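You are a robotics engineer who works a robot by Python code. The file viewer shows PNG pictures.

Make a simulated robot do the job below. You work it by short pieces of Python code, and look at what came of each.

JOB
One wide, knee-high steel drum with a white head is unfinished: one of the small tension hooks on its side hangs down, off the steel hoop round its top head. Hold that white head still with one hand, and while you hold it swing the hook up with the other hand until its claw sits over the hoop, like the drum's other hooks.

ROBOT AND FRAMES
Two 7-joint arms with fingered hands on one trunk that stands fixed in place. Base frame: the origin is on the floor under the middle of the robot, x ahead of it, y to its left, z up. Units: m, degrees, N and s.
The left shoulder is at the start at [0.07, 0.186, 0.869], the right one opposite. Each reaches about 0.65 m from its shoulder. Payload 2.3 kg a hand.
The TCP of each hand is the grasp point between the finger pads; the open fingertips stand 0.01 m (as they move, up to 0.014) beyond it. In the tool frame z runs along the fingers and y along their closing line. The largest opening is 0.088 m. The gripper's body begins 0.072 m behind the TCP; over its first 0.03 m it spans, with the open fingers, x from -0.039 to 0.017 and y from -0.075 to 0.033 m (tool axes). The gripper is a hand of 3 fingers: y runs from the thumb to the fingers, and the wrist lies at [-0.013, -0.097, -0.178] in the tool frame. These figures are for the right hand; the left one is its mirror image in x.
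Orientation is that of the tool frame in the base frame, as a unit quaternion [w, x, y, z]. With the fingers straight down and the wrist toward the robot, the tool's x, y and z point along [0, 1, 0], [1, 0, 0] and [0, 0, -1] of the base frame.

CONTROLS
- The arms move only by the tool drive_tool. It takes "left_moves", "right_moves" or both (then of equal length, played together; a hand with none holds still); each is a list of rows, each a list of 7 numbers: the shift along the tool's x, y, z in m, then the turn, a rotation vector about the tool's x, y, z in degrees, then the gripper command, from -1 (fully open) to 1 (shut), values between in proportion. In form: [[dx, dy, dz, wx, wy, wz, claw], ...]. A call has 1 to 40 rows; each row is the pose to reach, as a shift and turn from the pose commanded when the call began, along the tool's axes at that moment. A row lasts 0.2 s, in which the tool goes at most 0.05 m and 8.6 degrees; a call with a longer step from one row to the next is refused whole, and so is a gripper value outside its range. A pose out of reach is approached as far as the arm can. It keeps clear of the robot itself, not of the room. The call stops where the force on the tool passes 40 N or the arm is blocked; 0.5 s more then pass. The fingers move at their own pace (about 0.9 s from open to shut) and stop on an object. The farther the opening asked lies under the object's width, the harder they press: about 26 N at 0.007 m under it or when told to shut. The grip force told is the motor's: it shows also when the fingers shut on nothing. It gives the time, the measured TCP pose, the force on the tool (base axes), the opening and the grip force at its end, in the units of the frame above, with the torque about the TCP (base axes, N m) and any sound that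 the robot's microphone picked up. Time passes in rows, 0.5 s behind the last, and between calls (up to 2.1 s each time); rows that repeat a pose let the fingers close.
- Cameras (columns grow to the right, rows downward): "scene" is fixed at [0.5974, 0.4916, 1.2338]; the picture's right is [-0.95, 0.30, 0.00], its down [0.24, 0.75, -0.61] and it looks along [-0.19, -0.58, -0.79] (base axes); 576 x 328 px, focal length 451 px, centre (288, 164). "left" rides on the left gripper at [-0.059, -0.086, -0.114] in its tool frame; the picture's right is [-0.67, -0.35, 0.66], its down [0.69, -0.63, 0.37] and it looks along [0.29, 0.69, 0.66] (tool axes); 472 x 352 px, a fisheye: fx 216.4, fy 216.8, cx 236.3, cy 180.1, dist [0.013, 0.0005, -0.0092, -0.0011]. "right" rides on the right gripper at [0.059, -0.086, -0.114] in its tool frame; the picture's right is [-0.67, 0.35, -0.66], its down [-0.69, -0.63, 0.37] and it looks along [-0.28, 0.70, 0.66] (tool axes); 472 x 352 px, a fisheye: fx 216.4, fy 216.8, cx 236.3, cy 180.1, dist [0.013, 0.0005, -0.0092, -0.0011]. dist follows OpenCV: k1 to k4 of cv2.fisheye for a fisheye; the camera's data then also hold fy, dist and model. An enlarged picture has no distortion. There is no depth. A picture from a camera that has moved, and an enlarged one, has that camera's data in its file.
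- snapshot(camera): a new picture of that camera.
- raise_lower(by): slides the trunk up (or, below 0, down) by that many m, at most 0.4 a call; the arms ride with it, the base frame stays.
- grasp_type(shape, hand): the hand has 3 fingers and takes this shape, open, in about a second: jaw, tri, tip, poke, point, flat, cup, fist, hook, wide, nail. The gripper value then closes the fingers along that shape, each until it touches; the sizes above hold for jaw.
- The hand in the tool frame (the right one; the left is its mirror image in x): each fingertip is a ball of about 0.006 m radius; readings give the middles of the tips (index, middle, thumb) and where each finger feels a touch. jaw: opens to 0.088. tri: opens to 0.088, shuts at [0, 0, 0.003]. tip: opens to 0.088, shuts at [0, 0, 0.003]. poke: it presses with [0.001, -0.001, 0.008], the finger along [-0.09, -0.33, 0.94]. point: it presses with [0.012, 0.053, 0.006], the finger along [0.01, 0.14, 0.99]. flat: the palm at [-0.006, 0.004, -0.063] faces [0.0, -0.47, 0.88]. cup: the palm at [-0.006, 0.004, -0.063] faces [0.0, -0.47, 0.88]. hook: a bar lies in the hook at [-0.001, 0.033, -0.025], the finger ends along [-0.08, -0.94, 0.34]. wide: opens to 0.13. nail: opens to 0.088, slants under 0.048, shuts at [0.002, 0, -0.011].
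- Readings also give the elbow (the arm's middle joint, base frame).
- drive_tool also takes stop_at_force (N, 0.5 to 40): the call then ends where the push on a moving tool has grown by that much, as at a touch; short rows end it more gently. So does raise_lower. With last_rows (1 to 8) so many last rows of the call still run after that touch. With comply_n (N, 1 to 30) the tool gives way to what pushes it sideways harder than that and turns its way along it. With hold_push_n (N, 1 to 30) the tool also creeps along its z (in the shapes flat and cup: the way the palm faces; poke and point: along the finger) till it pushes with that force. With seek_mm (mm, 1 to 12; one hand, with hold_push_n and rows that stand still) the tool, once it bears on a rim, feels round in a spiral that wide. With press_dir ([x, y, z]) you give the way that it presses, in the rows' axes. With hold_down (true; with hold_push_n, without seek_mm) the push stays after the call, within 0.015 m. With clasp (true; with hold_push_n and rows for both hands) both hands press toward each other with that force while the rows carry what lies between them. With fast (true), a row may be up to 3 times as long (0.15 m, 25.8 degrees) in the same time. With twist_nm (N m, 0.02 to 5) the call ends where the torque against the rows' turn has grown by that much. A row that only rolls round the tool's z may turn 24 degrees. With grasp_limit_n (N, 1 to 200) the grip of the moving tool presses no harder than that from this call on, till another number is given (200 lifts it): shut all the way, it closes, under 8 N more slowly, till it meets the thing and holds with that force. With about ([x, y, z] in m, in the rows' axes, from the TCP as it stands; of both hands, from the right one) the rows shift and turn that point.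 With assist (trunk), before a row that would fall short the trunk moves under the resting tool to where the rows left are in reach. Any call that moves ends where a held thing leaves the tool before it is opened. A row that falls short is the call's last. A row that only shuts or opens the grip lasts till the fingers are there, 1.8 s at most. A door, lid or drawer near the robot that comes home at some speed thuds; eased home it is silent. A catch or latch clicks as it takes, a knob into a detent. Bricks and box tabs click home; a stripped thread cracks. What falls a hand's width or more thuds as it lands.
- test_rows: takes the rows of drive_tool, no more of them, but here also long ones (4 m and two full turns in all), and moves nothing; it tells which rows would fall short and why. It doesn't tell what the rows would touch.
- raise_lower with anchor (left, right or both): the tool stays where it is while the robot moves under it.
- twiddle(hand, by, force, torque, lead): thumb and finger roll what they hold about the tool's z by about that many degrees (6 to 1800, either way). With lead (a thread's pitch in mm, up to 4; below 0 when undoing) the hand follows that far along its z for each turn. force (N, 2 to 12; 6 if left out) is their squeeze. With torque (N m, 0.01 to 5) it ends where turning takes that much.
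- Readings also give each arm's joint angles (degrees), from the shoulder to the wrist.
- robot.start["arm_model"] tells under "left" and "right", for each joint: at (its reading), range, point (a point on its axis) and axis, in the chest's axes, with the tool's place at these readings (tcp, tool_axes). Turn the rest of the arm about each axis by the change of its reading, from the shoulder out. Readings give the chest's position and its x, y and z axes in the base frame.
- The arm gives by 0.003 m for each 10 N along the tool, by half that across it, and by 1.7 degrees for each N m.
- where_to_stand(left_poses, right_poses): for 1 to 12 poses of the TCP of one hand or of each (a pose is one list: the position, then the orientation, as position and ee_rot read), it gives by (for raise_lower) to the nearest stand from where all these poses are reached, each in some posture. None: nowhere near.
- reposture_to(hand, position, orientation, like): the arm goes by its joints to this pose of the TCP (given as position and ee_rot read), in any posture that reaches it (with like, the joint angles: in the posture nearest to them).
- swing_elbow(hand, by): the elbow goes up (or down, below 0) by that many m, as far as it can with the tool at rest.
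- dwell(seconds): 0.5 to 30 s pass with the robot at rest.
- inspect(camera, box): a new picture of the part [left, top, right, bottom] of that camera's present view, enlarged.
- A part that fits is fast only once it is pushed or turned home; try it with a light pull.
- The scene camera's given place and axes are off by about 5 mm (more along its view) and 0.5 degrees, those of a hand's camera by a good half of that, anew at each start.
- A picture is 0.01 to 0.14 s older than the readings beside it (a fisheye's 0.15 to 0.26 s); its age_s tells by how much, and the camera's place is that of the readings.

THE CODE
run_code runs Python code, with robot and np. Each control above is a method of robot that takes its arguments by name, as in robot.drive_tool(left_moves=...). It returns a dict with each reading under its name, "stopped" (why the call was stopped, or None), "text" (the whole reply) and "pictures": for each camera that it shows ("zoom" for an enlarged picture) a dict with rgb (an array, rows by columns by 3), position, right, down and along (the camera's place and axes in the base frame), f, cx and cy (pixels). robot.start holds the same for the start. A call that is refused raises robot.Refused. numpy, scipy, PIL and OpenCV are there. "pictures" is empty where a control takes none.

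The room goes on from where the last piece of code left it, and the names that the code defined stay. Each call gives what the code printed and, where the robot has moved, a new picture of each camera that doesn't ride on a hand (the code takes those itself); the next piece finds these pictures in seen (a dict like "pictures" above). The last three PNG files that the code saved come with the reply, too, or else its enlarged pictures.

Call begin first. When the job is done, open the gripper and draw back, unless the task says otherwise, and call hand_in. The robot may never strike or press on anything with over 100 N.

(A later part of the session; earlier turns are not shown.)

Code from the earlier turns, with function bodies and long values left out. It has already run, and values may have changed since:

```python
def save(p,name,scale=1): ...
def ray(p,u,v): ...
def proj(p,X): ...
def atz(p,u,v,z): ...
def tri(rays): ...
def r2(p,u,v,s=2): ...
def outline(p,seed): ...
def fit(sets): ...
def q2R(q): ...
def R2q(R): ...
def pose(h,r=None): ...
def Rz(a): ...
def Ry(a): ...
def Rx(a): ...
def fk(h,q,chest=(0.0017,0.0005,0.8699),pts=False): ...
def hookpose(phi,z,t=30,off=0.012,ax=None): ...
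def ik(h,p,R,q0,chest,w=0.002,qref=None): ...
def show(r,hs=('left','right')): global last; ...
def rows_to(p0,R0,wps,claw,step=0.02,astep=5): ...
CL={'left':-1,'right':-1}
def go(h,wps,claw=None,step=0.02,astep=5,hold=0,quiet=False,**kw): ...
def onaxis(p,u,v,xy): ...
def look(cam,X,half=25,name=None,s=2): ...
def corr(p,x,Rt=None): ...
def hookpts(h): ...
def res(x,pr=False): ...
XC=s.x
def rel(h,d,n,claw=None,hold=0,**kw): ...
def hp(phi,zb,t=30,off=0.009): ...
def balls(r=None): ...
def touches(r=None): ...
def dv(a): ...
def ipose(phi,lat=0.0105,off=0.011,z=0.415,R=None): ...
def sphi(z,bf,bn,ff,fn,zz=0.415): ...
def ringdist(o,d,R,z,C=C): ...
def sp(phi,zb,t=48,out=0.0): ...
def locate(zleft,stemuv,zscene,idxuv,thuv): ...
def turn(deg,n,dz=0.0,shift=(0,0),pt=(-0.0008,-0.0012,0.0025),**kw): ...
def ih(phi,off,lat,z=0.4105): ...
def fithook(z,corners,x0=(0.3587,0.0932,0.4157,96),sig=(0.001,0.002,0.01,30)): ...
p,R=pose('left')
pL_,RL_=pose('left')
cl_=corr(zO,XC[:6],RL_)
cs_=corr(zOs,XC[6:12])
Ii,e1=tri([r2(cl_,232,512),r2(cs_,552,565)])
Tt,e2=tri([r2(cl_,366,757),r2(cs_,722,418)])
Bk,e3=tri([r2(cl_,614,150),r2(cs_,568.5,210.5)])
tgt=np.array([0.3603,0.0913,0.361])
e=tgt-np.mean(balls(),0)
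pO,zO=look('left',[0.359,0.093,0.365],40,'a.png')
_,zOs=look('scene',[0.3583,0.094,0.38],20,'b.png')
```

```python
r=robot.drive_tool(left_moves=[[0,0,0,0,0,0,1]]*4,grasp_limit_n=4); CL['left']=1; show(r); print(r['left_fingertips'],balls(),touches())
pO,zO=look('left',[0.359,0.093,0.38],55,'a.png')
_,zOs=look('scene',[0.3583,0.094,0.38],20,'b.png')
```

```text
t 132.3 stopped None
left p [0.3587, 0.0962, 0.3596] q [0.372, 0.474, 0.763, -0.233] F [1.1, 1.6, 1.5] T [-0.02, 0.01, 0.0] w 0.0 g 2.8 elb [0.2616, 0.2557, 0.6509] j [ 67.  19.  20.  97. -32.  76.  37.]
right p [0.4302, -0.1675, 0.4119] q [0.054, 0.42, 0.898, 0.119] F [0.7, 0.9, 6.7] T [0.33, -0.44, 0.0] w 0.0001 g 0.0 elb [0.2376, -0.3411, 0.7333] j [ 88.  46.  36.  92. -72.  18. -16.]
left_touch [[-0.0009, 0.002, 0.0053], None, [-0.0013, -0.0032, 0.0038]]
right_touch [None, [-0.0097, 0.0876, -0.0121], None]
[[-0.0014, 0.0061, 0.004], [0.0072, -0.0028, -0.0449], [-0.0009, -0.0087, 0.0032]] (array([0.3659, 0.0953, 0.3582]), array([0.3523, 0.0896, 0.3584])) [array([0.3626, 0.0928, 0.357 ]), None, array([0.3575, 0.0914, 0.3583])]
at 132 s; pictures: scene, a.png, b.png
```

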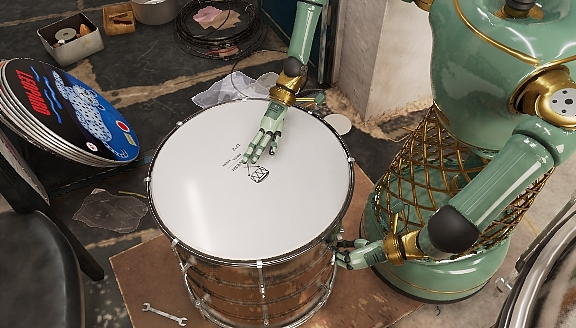

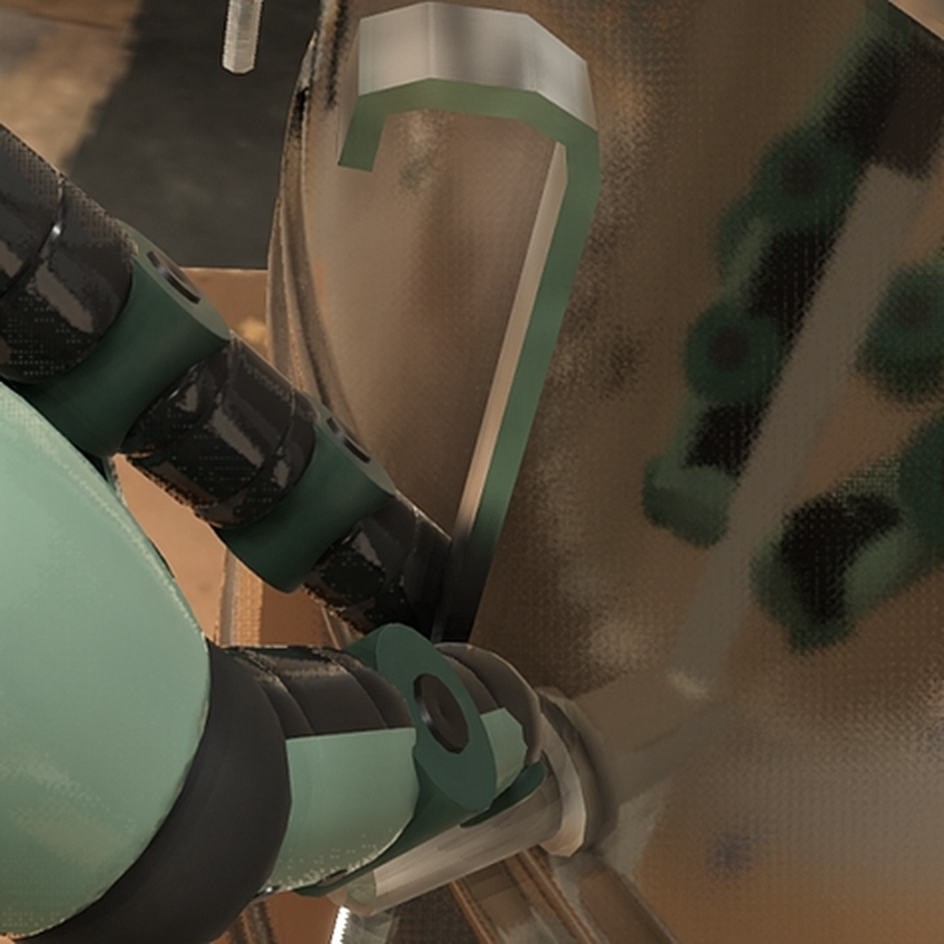

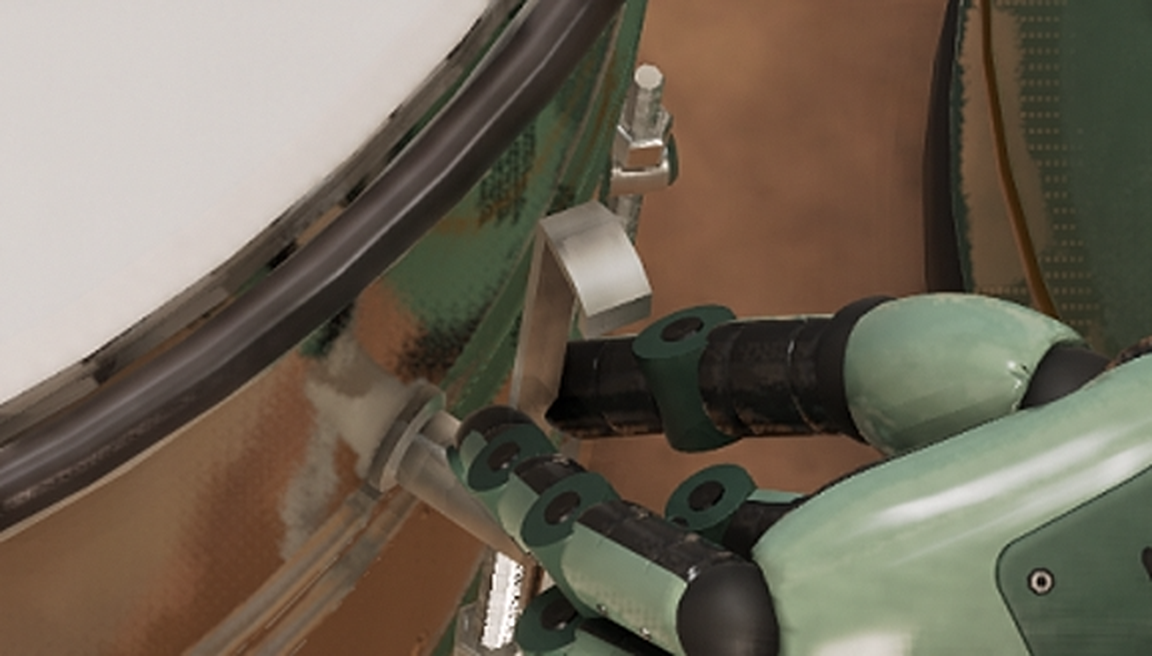

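```python
r=rel('left',[0.0,-0.0012,0.012],8,stop_at_force=5,hold=1); print(balls(),touches())
if r['stopped'] is None:
    r=rel('left',[0.0,0,0.011],8,stop_at_force=3,hold=1); print(balls(),touches())
pO,zO=look('left',[0.359,0.093,0.405],60,'a.png')
_,zOs=look('scene',[0.3583,0.094,0.40],22,'b.png')
```

```text
t 134.6 stopped None
left p [0.3603, 0.0924, 0.3732] q [0.371, 0.475, 0.763, -0.233] F [0.9, 2.0, -0.8] T [-0.01, -0.02, 0.0] w 0.0018 g 3.1 elb [0.2684, 0.2545, 0.6603] j [ 70.  20.  20. 101. -31.  77.  35.]
left_touch [[-0.0007, 0.0027, 0.0028], None, [-0.0008, -0.0048, 0.0026]]
right_touch [None, [-0.0092, 0.0894, -0.013], None]
[[-0.0014, 0.0061, 0.004], [0.0072, -0.0028, -0.0449], [0.0001, -0.0091, 0.0016]] rightF [-1.0, -0.3, 5.9]
(array([0.3675, 0.0915, 0.3718]), array([0.3527, 0.0873, 0.3722])) [array([0.3639, 0.0912, 0.372 ]), None, array([0.3571, 0.088 , 0.3722])]
t 136.9 stopped None
left p [0.3591, 0.0953, 0.3838] q [0.371, 0.475, 0.763, -0.233] F [2.1, 0.9, -0.8] T [-0.03, 0.0, 0.03] w 0.0011 g 3.6 elb [0.2721, 0.2611, 0.6696] j [ 72.  21.  19. 104. -31.  78.  34.]
left_touch [[0.0003, 0.0034, 0.0033], None, [-0.0013, -0.0036, 0.0033]]
right_touch [None, [-0.0087, 0.0888, -0.0127], None]
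[[-0.0014, 0.0061, 0.004], [0.0072, -0.0028, -0.0449], [0.0001, -0.0091, 0.0016]] rightF [-1.5, -0.1, 8.4]
(array([0.3663, 0.0944, 0.3824]), array([0.3515, 0.0902, 0.3828])) [array([0.3632, 0.0946, 0.3815]), None, array([0.3574, 0.0907, 0.3828])]
at 137 s; pictures: scene, a.png, b.png
```

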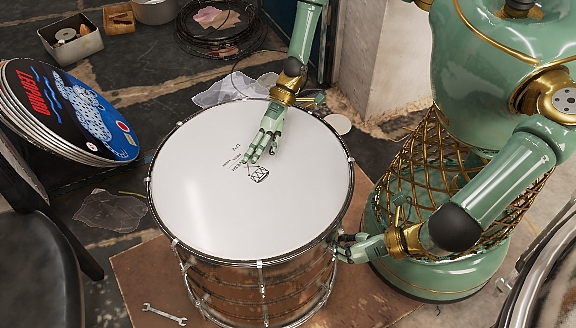

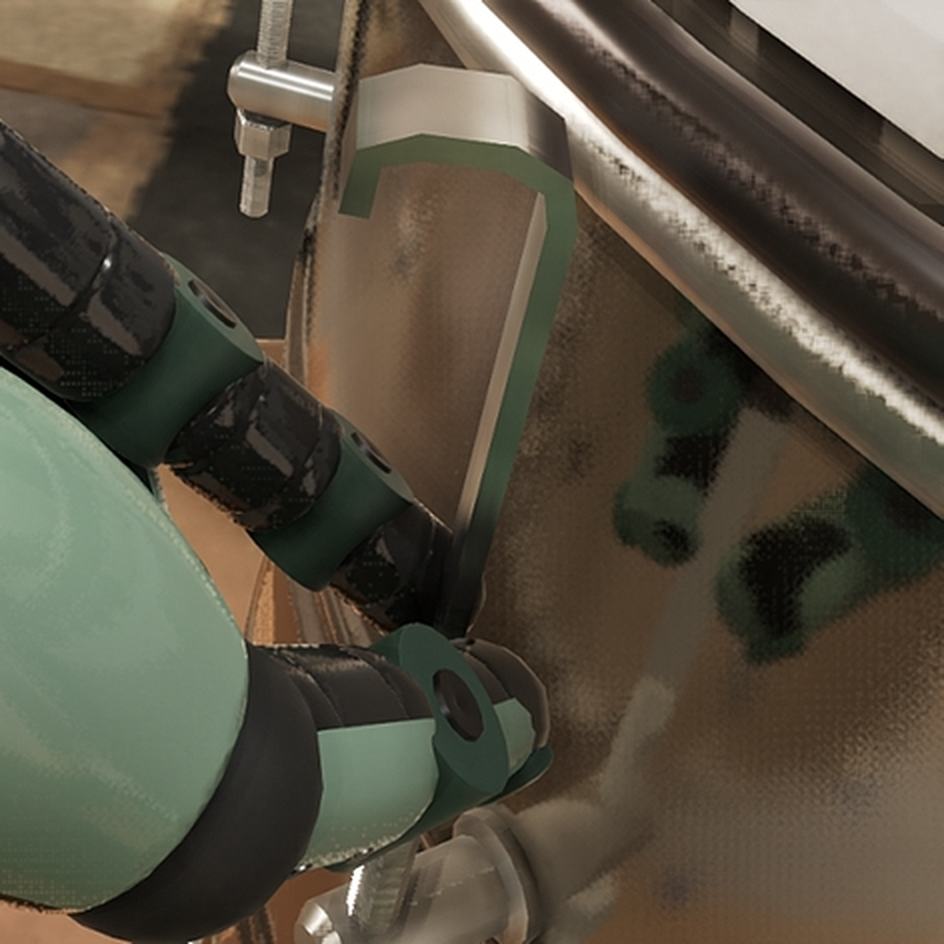

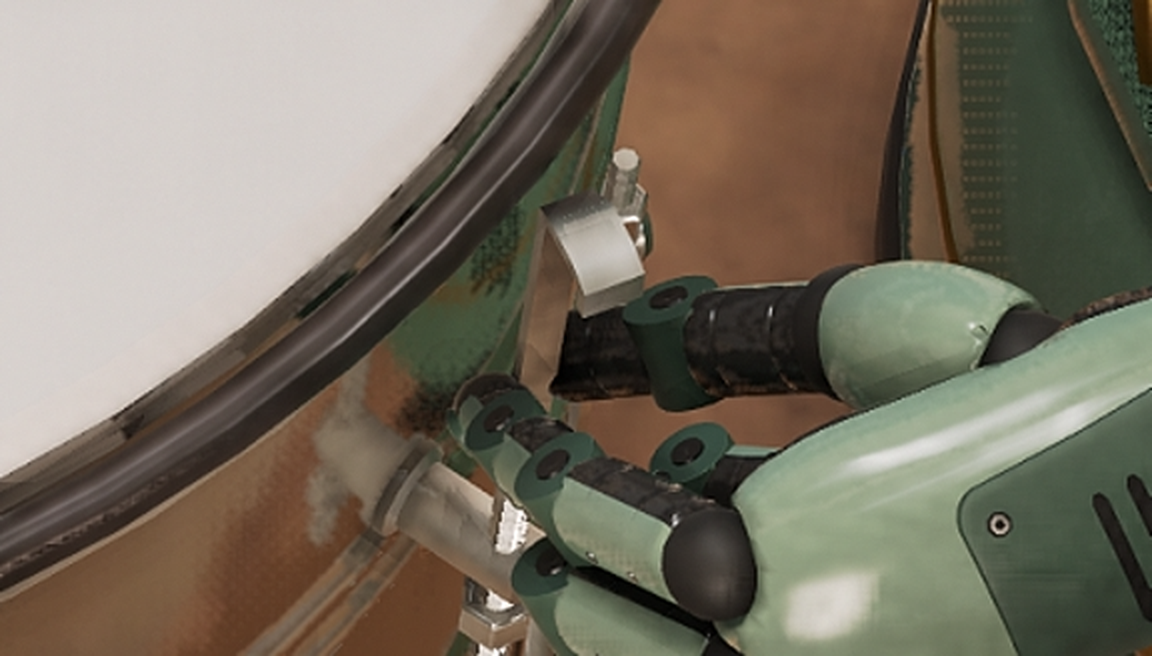

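```python
def hookz(zs_,uv):
    return onaxis(corr(zs_,XC[6:12]),*uv,[0.3583,0.0936])
print(hookz(zOs,(571,200)))
r=rel('left',[0.0005,-0.0005,0.016],12,stop_at_force=2.5,hold=1); print(balls(),touches())
pO,zO=look('left',[0.359,0.093,0.415],60,'a.png')
_,zOs=look('scene',[0.3583,0.094,0.39],24,'b.png')
```

```text
[0.3584 0.0935 0.4396]
t 139.2 stopped stopped in row 9 (left hand): the force on the tool changed by as much as was asked; the commanded pose now lies on the row's line, as far along as the tool got
left p [0.3585, 0.0931, 0.3925] q [0.372, 0.475, 0.763, -0.233] F [1.0, 0.0, -0.3] T [0.01, 0.01, 0.0] w 0.0 g 3.9 elb [0.2723, 0.266, 0.6761] j [ 74.  22.  19. 107. -30.  78.  33.]
left_touch [[-0.0006, 0.0028, 0.0027], None, [-0.0002, -0.003, 0.0022]]
right_touch [None, [-0.0093, 0.0889, -0.0146], None]
[[-0.0014, 0.0061, 0.004], [0.0076, -0.0026, -0.0463], [-0.0002, -0.0082, 0.0035]] rightF [-1.8, -0.3, 6.7]
(array([0.3657, 0.0922, 0.3911]), array([0.3524, 0.0869, 0.3905])) [array([0.3621, 0.0921, 0.3913]), None, array([0.3566, 0.0901, 0.3913])]
at 139 s; pictures: scene, a.png, b.png
```

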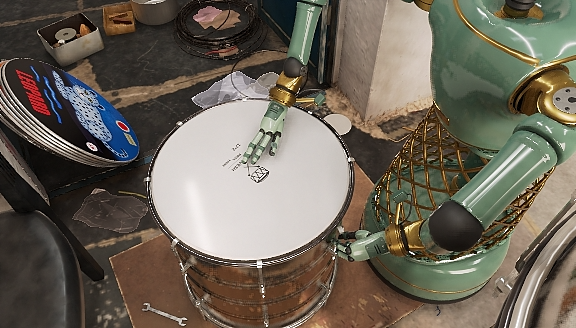

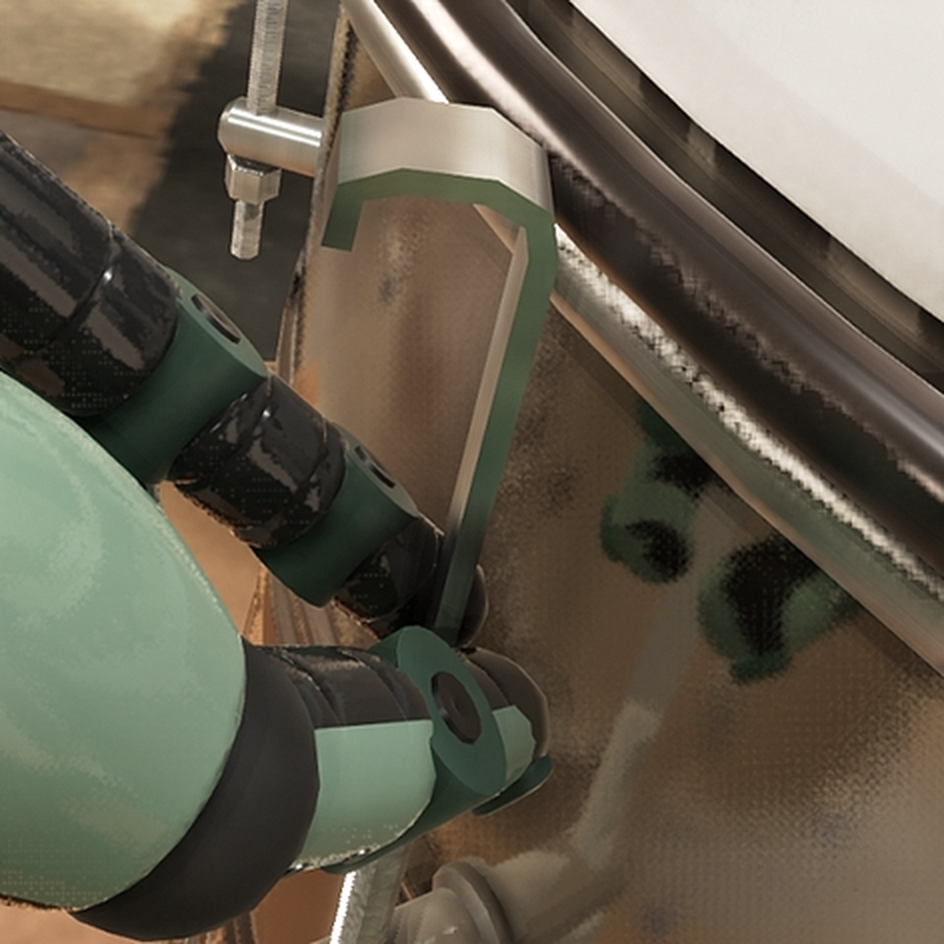

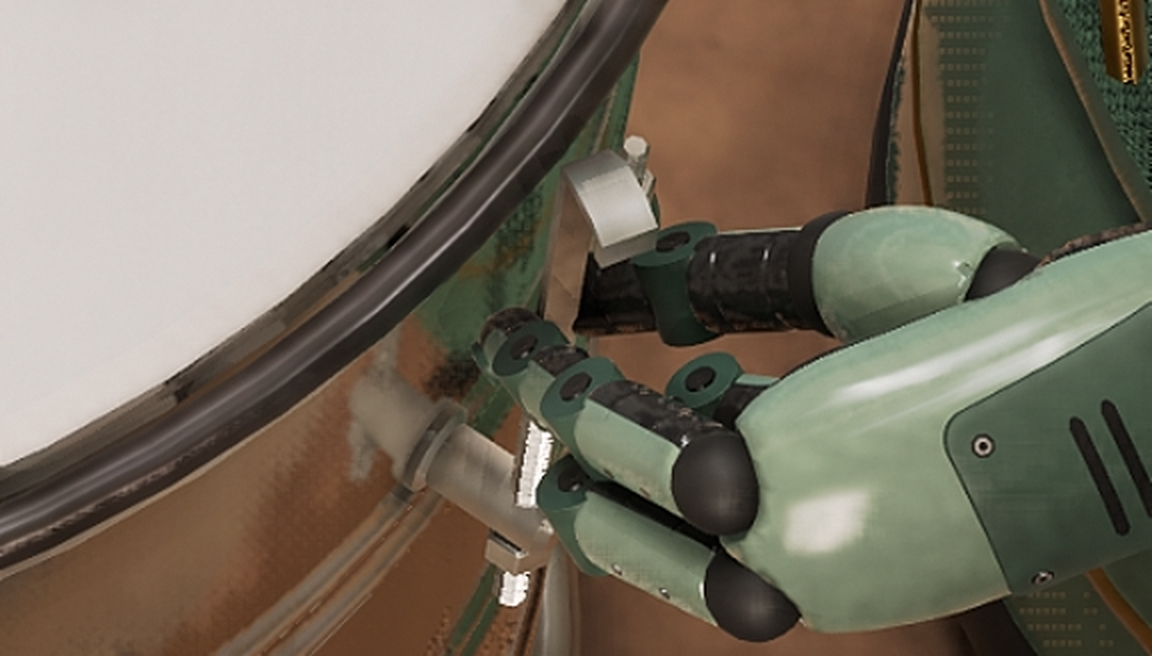

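```python
print(hookz(zOs,(590,160)))
PT=(-0.0004,-0.0001,0.0028)
r=turn(-12,8,dz=0.0005,pt=PT,stop_at_force=4); print(touches())
if r['stopped'] is None: r=turn(-13,8,dz=0.0005,pt=PT,stop_at_force=4); print(touches())
pO,zO=look('left',[0.359,0.093,0.415],60,'a.png')
_,zOs=look('scene',[0.3583,0.094,0.39],24,'b.png')
```

```text
[0.3584 0.0936 0.4465]
t 141.1 stopped None
left p [0.3594, 0.0948, 0.3916] q [0.345, 0.551, 0.711, -0.268] F [2.0, -0.2, 0.2] T [0.03, -0.03, 0.04] w 0.0016 g 4.0 elb [0.2751, 0.2644, 0.6903] j [ 78.  22.  13. 103. -43.  70.  39.]
left_touch [[0.0002, 0.0033, 0.0035], None, [-0.0013, -0.0034, 0.0031]]
right_touch [None, [-0.0093, 0.0883, -0.0133], None]
[[-0.0014, 0.0061, 0.004], [0.0076, -0.0026, -0.0463], [0.0001, -0.0075, 0.0016]] c [0.3599 0.0924 0.3902] rightF [-0.2, 0.1, 6.4]
[array([0.3632, 0.0931, 0.3893]), None, array([0.3569, 0.0908, 0.3907])]
t 143.3 stopped None
left p [0.3596, 0.0945, 0.3914] q [0.313, 0.629, 0.642, -0.307] F [2.5, -0.5, -0.4] T [0.02, -0.01, 0.01] w 0.0006 g 3.7 elb [0.2782, 0.2661, 0.701] j [ 81.  21.   8.  95. -59.  63.  49.]
left_touch [[-0.0001, 0.0029, 0.0032], None, [0.0001, -0.0026, 0.0029]]
right_touch [None, [-0.0089, 0.0874, -0.0129], None]
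[[-0.0014, 0.0061, 0.004], [0.0076, -0.0026, -0.0463], [0.0001, -0.0075, 0.0016]] c [0.3595 0.092  0.39  ] rightF [-0.5, -0.6, 8.0]
[array([0.3626, 0.092 , 0.3895]), None, array([0.357 , 0.0922, 0.3895])]
at 143 s; pictures: scene, a.png, b.png
```

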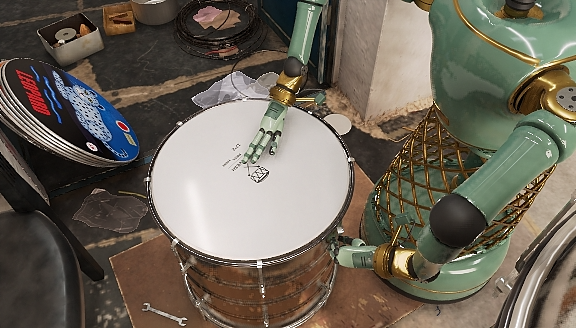

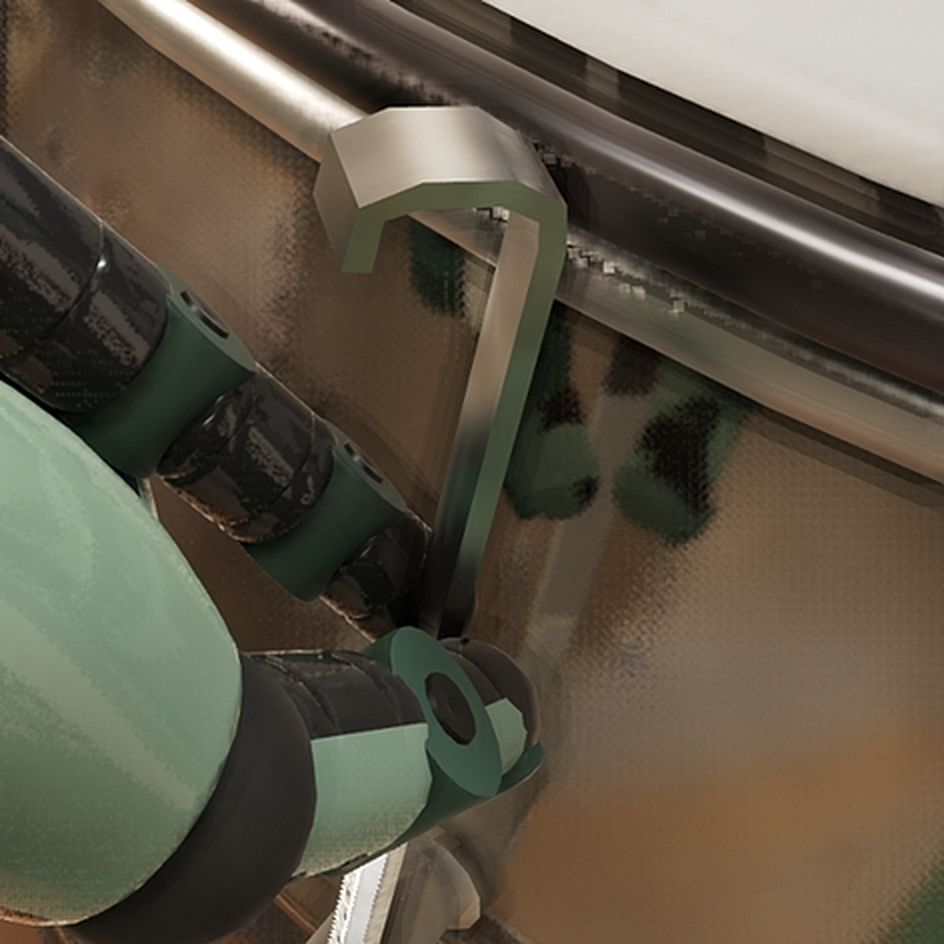

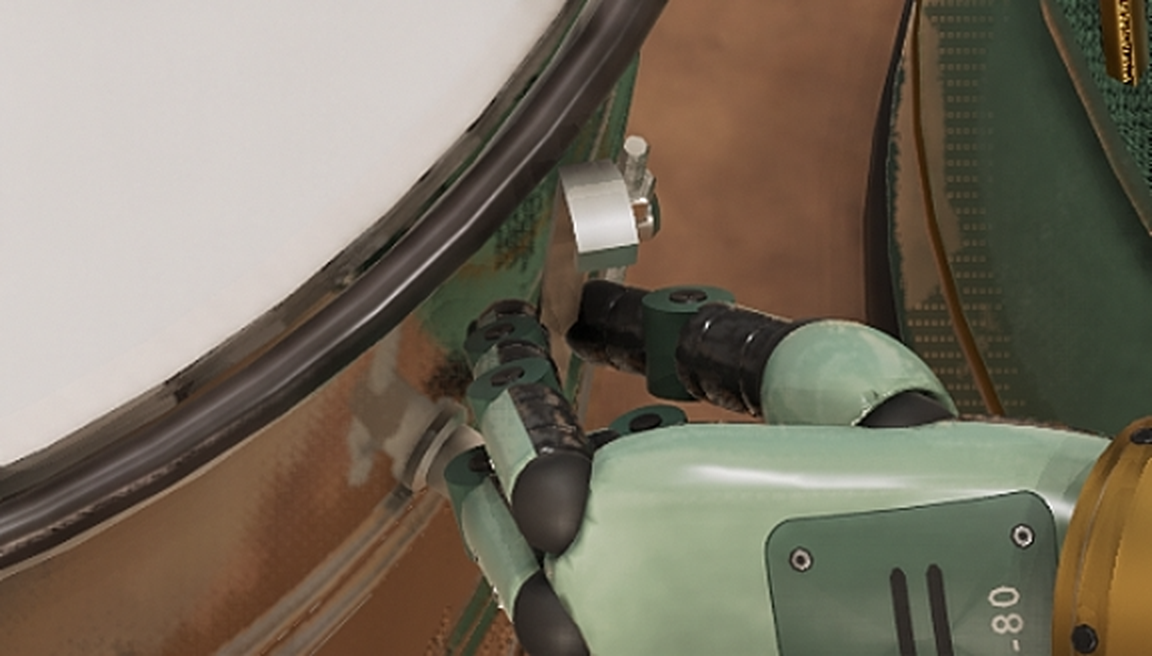

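```python
print(sphi(zOs,(560,166),(614,159),(579,253),(638,244),0.446))
r=turn(-13,8,dz=0.001,shift=(0.0008,0),pt=PT,stop_at_force=4); print(touches())
if r['stopped'] is None: r=turn(-13,8,dz=0.0005,pt=PT,stop_at_force=4); print(touches())
pO,zO=look('left',[0.359,0.093,0.415],60,'a.png')
_,zOs=look('scene',[0.3583,0.094,0.39],24,'b.png')
```

```text
(np.float64(80.58115247345867), np.float64(0.014382456248980121), array([0.3588, 0.0936, 0.446 ]))
t 145.8 stopped None
left p [0.3613, 0.0939, 0.3934] q [0.276, 0.697, 0.567, -0.342] F [0.7, 0.7, -0.9] T [0.02, 0.03, -0.01] w 0.0011 g 3.8 elb [0.2842, 0.2556, 0.7046] j [ 82.  18.   3.  85. -75.  60.  62.]
left_touch [[-0.0015, 0.0021, 0.0027], None, [-0.0008, -0.0044, 0.003]]
right_touch [None, [-0.009, 0.0882, -0.0117], None]
[[-0.0013, 0.0048, 0.0035], [0.0068, -0.0029, -0.0472], [0.0007, -0.0098, 0.0016]] c [0.3607 0.0915 0.392 ] rightF [0.2, 0.3, 6.0]
[array([0.3627, 0.0905, 0.3929]), None, array([0.3564, 0.092 , 0.3922])]
t 148.5 stopped stopped in row 9 (left hand): the force on the tool changed by as much as was asked; the commanded pose now lies on the row's line, as far along as the tool got
left p [0.3599, 0.0943, 0.3965] q [0.239, 0.755, 0.486, -0.37] F [2.7, 4.0, -9.0] T [-0.24, 0.14, 0.23] w 0.0024 g 4.2 elb [0.2813, 0.244, 0.6939] j [ 80.  14.  -2.  70. -89.  64.  76.]
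left_touch [[-0.0088, 0.0247, -0.0352], None, [-0.0002, -0.0007, 0.0017]]
right_touch [None, [-0.0103, 0.087, -0.0117], None]
[[-0.0006, 0.0068, 0.004], [0.0068, -0.0029, -0.0472], [-0.0012, -0.0063, 0.0016]] c [0.3588 0.0921 0.3951] rightF [2.6, 0.0, 4.2]
[array([0.3916, 0.1045, 0.425 ]), None, array([0.3587, 0.0933, 0.3956])]
at 149 s; pictures: scene, a.png, b.png
```

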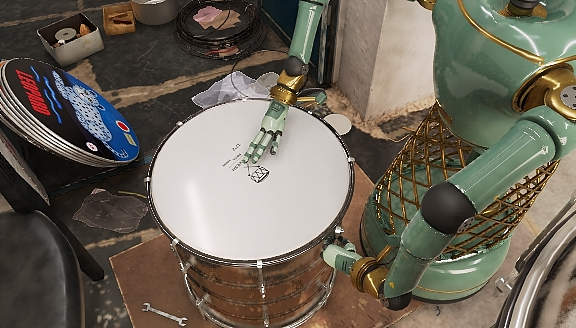

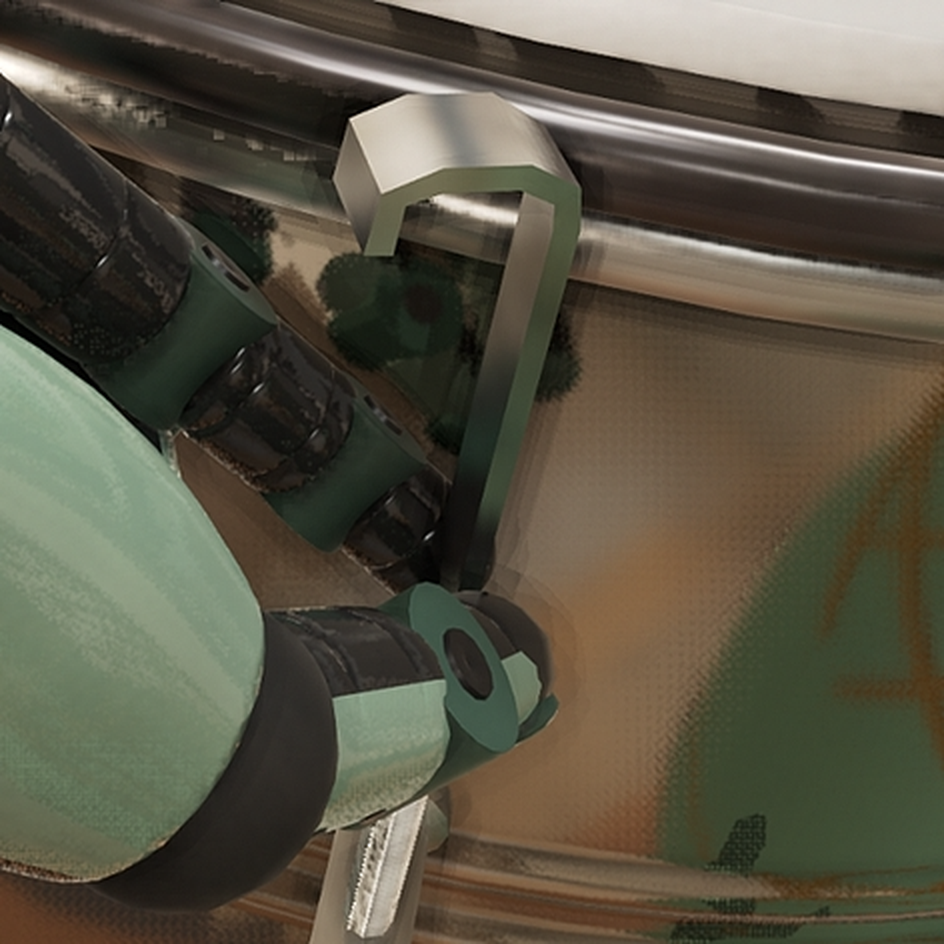

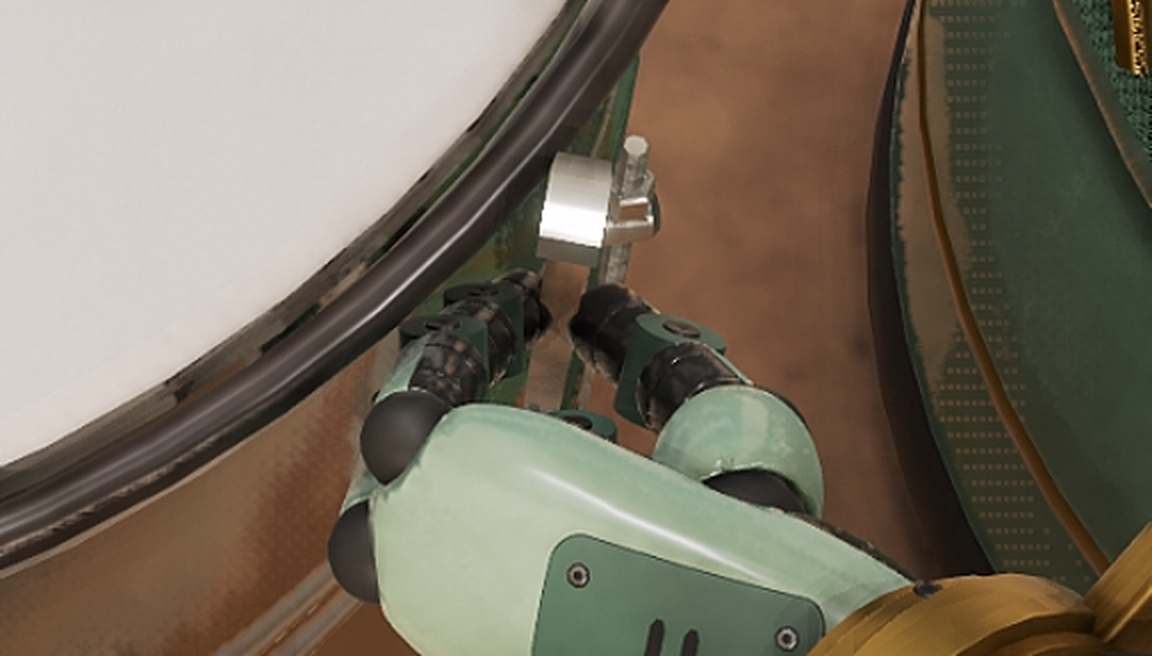

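```python
print(sphi(zOs,(556,152),(612,160),(539,236),(601,246),0.446))
r=rel('left',[0,0.0005,-0.005],3,hold=1); print(balls(),touches())
_,z=look('scene',[0.3583,0.094,0.39],24,'a.png')
r=rel('left',[0,0,-0.012],12,stop_at_force=1.8,hold=1); print(balls(),touches())
pO,zO=look('left',[0.359,0.093,0.415],60,'c.png')
_,zOs=look('scene',[0.3583,0.094,0.39],24,'b.png')
```

```text
(np.float64(60.030839902897455), np.float64(0.014400558090763396), array([0.3588, 0.0924, 0.446 ]))
t 149.8 stopped None
left p [0.3627, 0.0928, 0.3894] q [0.236, 0.757, 0.484, -0.371] F [1.9, -0.4, 3.1] T [-0.03, -0.02, 0.03] w 0.0007 g 4.3 elb [0.2847, 0.2425, 0.6911] j [ 79.  14.  -2.  70. -89.  64.  76.]
left_touch [[-0.0014, 0.0017, 0.0027], None, [-0.0007, -0.0046, 0.0022]]
right_touch [None, [-0.0083, 0.0888, -0.0138], None]
[[-0.0009, 0.0053, 0.0033], [0.0068, -0.0029, -0.0472], [-0.0002, -0.0092, 0.0019]] rightF [-0.4, 0.5, 7.9]
(array([0.3662, 0.0877, 0.3881]), array([0.3537, 0.0952, 0.3884])) [array([0.363 , 0.0894, 0.3888]), None, array([0.3576, 0.0928, 0.3886])]
t 152.9 stopped None
left p [0.3618, 0.0943, 0.3772] q [0.236, 0.757, 0.484, -0.37] F [2.4, -1.1, 2.8] T [0.0, 0.0, 0.02] w 0.0012 g 4.6 elb [0.2763, 0.2399, 0.679] j [ 76.  14.  -1.  65. -89.  64.  77.]
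left_touch [[-0.0014, 0.0019, 0.0051], None, [-0.0004, -0.004, 0.0022]]
right_touch [None, [-0.0091, 0.0881, -0.0125], None]
[[-0.0009, 0.0053, 0.0033], [0.0068, -0.0029, -0.0472], [-0.0002, -0.0092, 0.0019]] rightF [2.5, 1.5, 7.0]
(array([0.3653, 0.0892, 0.3759]), array([0.3528, 0.0967, 0.3762])) [array([0.3615, 0.0891, 0.3752]), None, array([0.3573, 0.0942, 0.3762])]
at 153 s; pictures: scene, a.png, c.png, b.png
```

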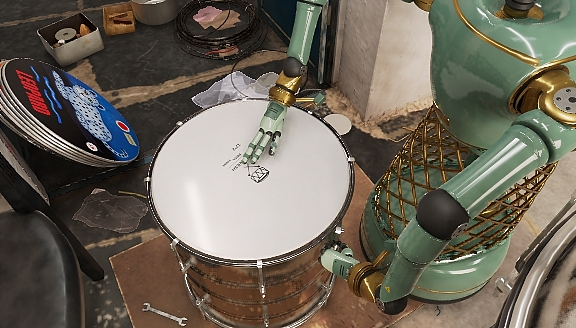

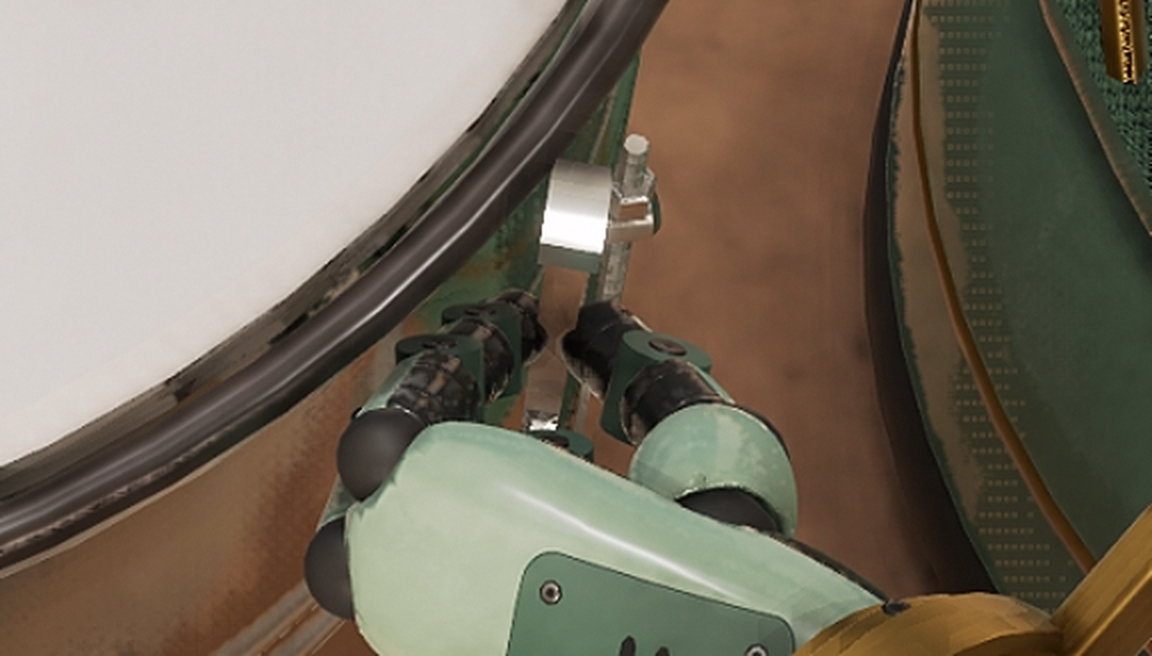

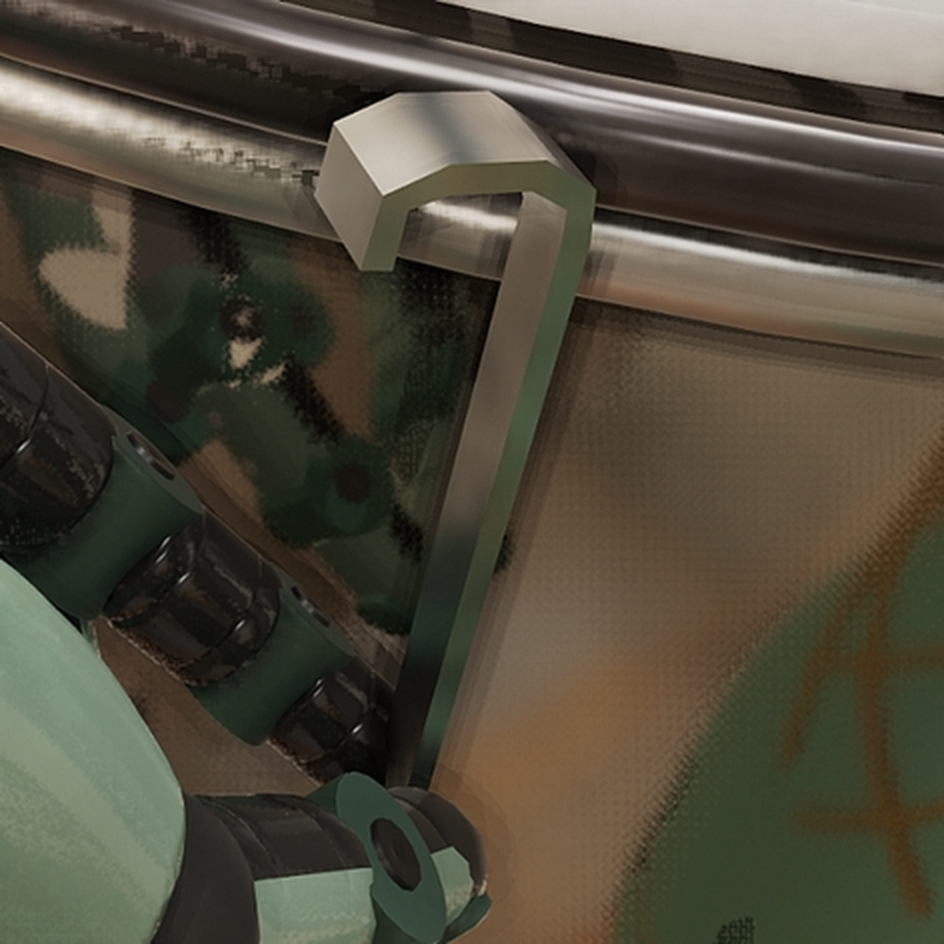

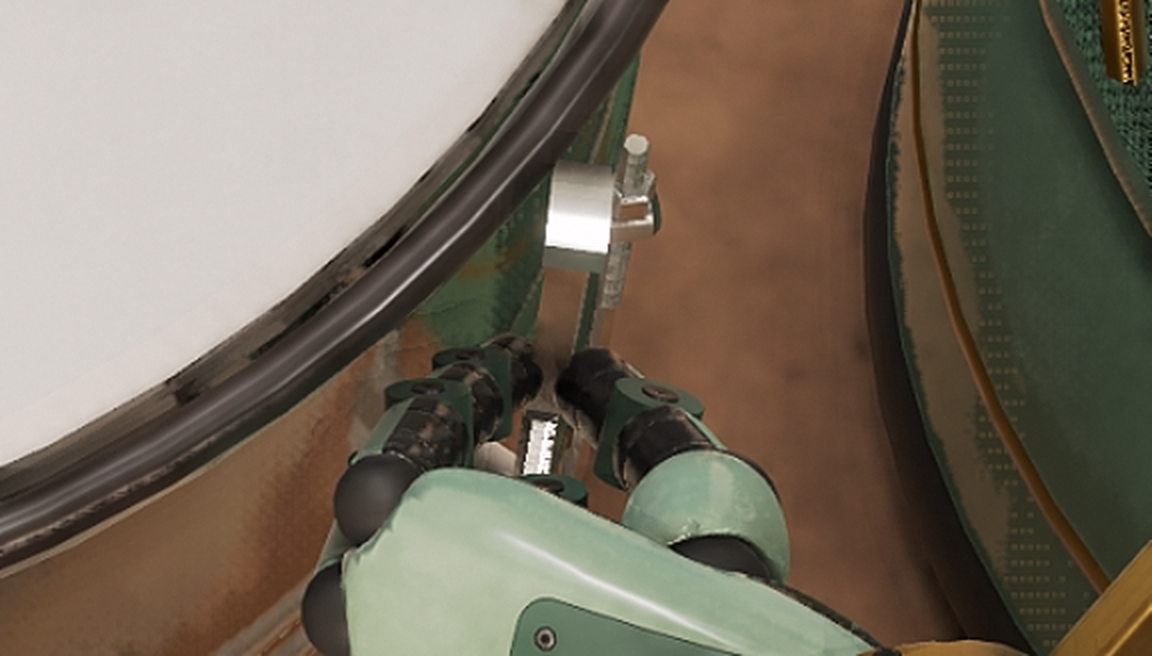

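```python
r=rel('left',[0,0,0.002],2)
r=rel('left',[0,0,0],1,claw=0.6,hold=2)
p,R=pose('left')
r=go('left',[(p+0.024*dv(80),R)],step=0.003,stop_at_force=3)
_,z=look('scene',[0.3583,0.094,0.39],24,'a.png')
A3=np.array([0.3608,0.0917,0.])
r=go('left',[sp(0,0.38,52,0.024),sp(25,0.382,50,0.022),sp(48,0.383,48,0.018)],step=0.005,astep=3,stop_at_force=3,hold=1)
print(balls())
pO,zO=look('left',[0.359,0.093,0.41],60,'c.png')
_,zOs=look('scene',[0.3583,0.094,0.40],20,'b.png')
```

```text
t 153.8 stopped None
left p [0.3615, 0.0945, 0.3787] q [0.235, 0.757, 0.485, -0.37] F [2.9, -1.9, 0.1] T [-0.03, -0.01, 0.03] w 0.001 g 4.0 elb [0.2789, 0.2404, 0.6828] j [ 76.  14.  -1.  66. -89.  64.  77.]
left_touch [[-0.0004, 0.0022, 0.0044], None, [-0.0004, -0.0031, 0.0028]]
right_touch [None, [-0.0085, 0.0881, -0.0118], None]
[[-0.0009, 0.006, 0.0039], [0.0068, -0.0029, -0.0472], [0.0015, -0.0076, 0.0028]] rightF [0.1, 1.6, 8.0]
t 156.3 stopped None
left p [0.3602, 0.0944, 0.3788] q [0.236, 0.757, 0.485, -0.369] F [0.8, 1.5, -0.4] T [0.0, 0.01, -0.02] w 0.0172 g 0.0 elb [0.2806, 0.24, 0.6791] j [ 76.  14.  -1.  66. -89.  64.  77.]
right_touch [None, [-0.0081, 0.0876, -0.0135], None]
[[0.0003, 0.0151, 0.0045], [0.0073, -0.0029, -0.0399], [0.0004, -0.0152, 0.0018]] rightF [-0.1, -0.5, 6.7]
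t 159.0 stopped None
left p [0.3648, 0.1183, 0.3788] q [0.235, 0.757, 0.484, -0.371] F [0.1, 0.3, 0.0] T [-0.01, 0.05, 0.0] w 0.0172 g 0.1 elb [0.2747, 0.2486, 0.6777] j [ 74.  16.  -3.  61. -91.  68.  80.]
right_touch [None, [-0.0092, 0.0889, -0.0135], None]
t 164.6 stopped None
left p [0.3445, 0.1044, 0.3844] q [0.382, 0.326, 0.852, -0.146] F [0.3, -0.3, 0.2] T [0.0, -0.02, -0.03] w 0.0172 g 0.1 elb [0.2594, 0.2506, 0.6427] j [ 64.  20.  33. 110. -10.  95.  27.]
right_touch [None, [-0.0093, 0.0879, -0.0125], None]
(array([0.3569, 0.1135, 0.3812]), array([0.3352, 0.0924, 0.3829]))
at 165 s; pictures: scene, a.png, c.png, b.png
```

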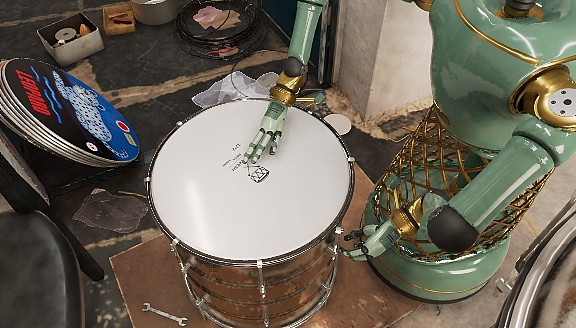

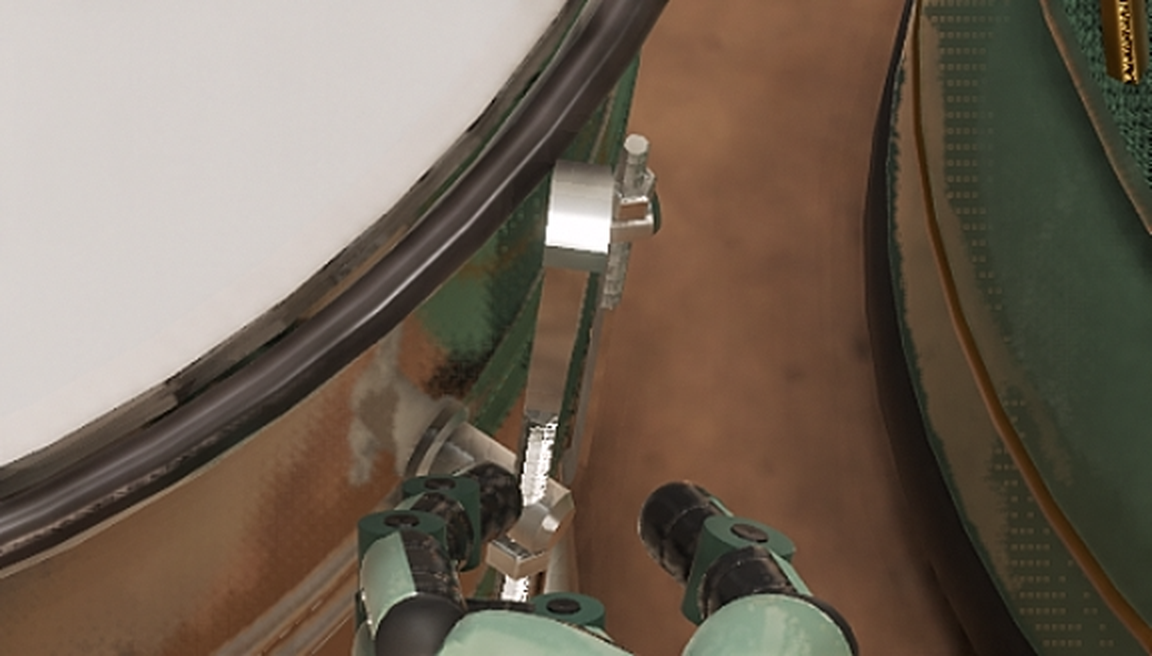

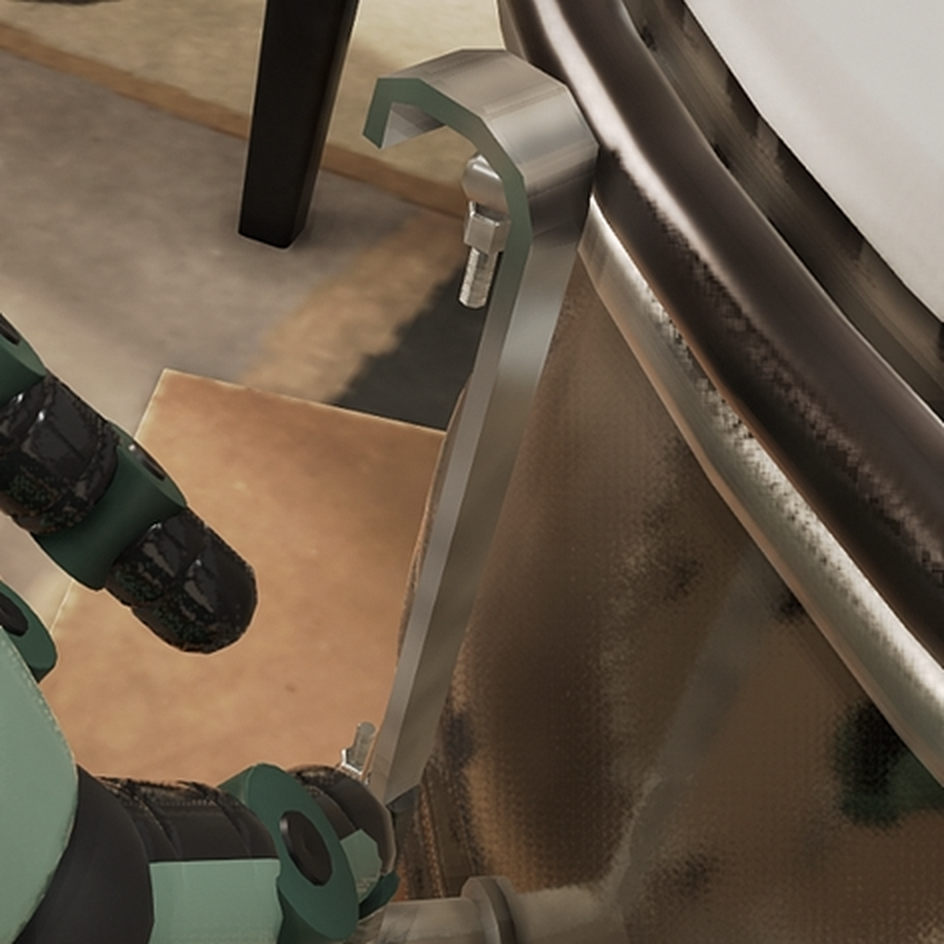

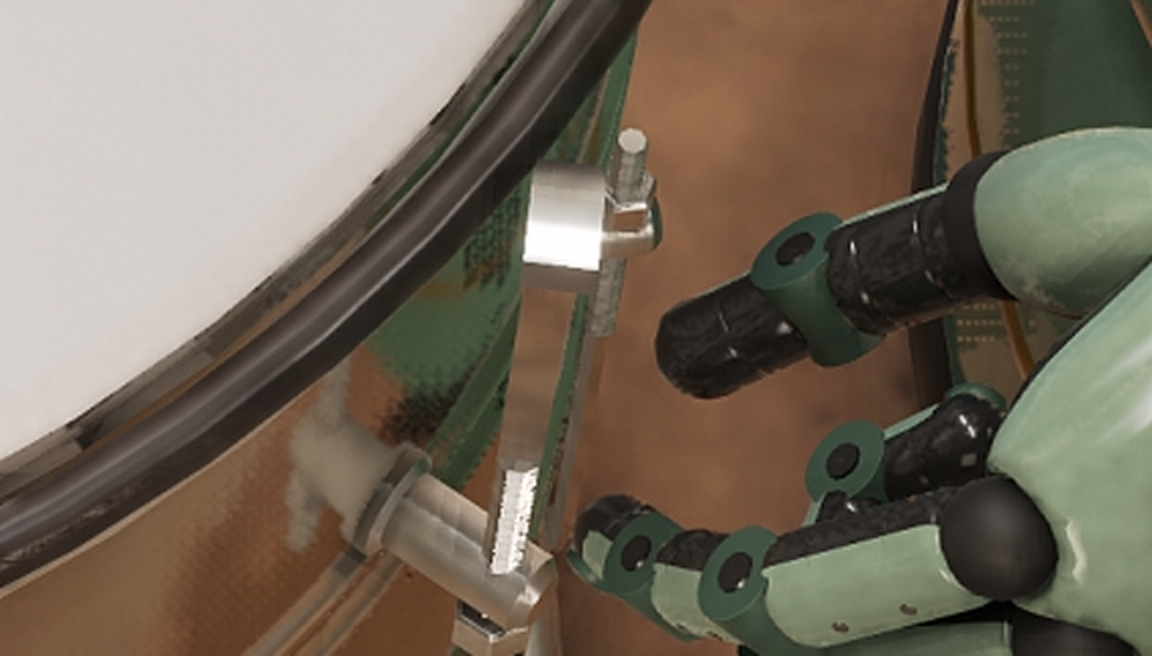

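```python
pL_,RL_=pose('left'); cl_=corr(zO,XC[:6],RL_); cs_=corr(zOs,XC[6:12])
Ii,e1=tri([r2(cl_,207,602),r2(cs_,612,533)]); Tt,e2=tri([r2(cl_,337,822),r2(cs_,700,350)])
Sb,e3=tri([r2(cl_,397,783),r2(cs_,520,464)])
print(Ii,e1,Tt,e2,Sb,e3,np.mean(balls(),0))
e=Sb-(Ii+Tt)/2; e[2]=-0.002; print(e, np.mean(balls(),0)+e)
tgt=np.mean(balls(),0)+e
r=rel('left',e,8,stop_at_force=3,hold=1); print(np.mean(balls(),0))
pO,zO=look('left',[0.359,0.093,0.38],40,'a.png')
_,zOs=look('scene',[0.3583,0.094,0.40],20,'b.png')
```

```text
[0.3556 0.1142 0.3845] [np.float64(0.00019291971078397917), np.float64(0.00019291971078393605)] [0.336  0.0932 0.3862] [np.float64(0.0009661075128388852), np.float64(0.0009661075128389938)] [0.3582 0.0922 0.3656] [np.float64(0.0004552855174291791), np.float64(0.0004552855174293225)] [0.346  0.1029 0.382 ]
[ 0.0124 -0.0114 -0.002 ] [0.3585 0.0915 0.38  ]
t 166.6 stopped None
left p [0.3586, 0.0926, 0.3831] q [0.383, 0.328, 0.852, -0.145] F [0.1, -0.1, 0.7] T [0.01, -0.01, 0.0] w 0.0172 g 0.1 elb [0.2644, 0.2432, 0.6435] j [ 65.  18.  35. 107.  -8.  93.  26.]
right_touch [None, [-0.0085, 0.088, -0.013], None]
[[0.0003, 0.0151, 0.0045], [0.0073, -0.0029, -0.0399], [0.0004, -0.0152, 0.0018]] rightF [-1.1, -0.8, 7.2]
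[0.3601 0.0912 0.3807]
at 167 s; pictures: scene, a.png, b.png
```

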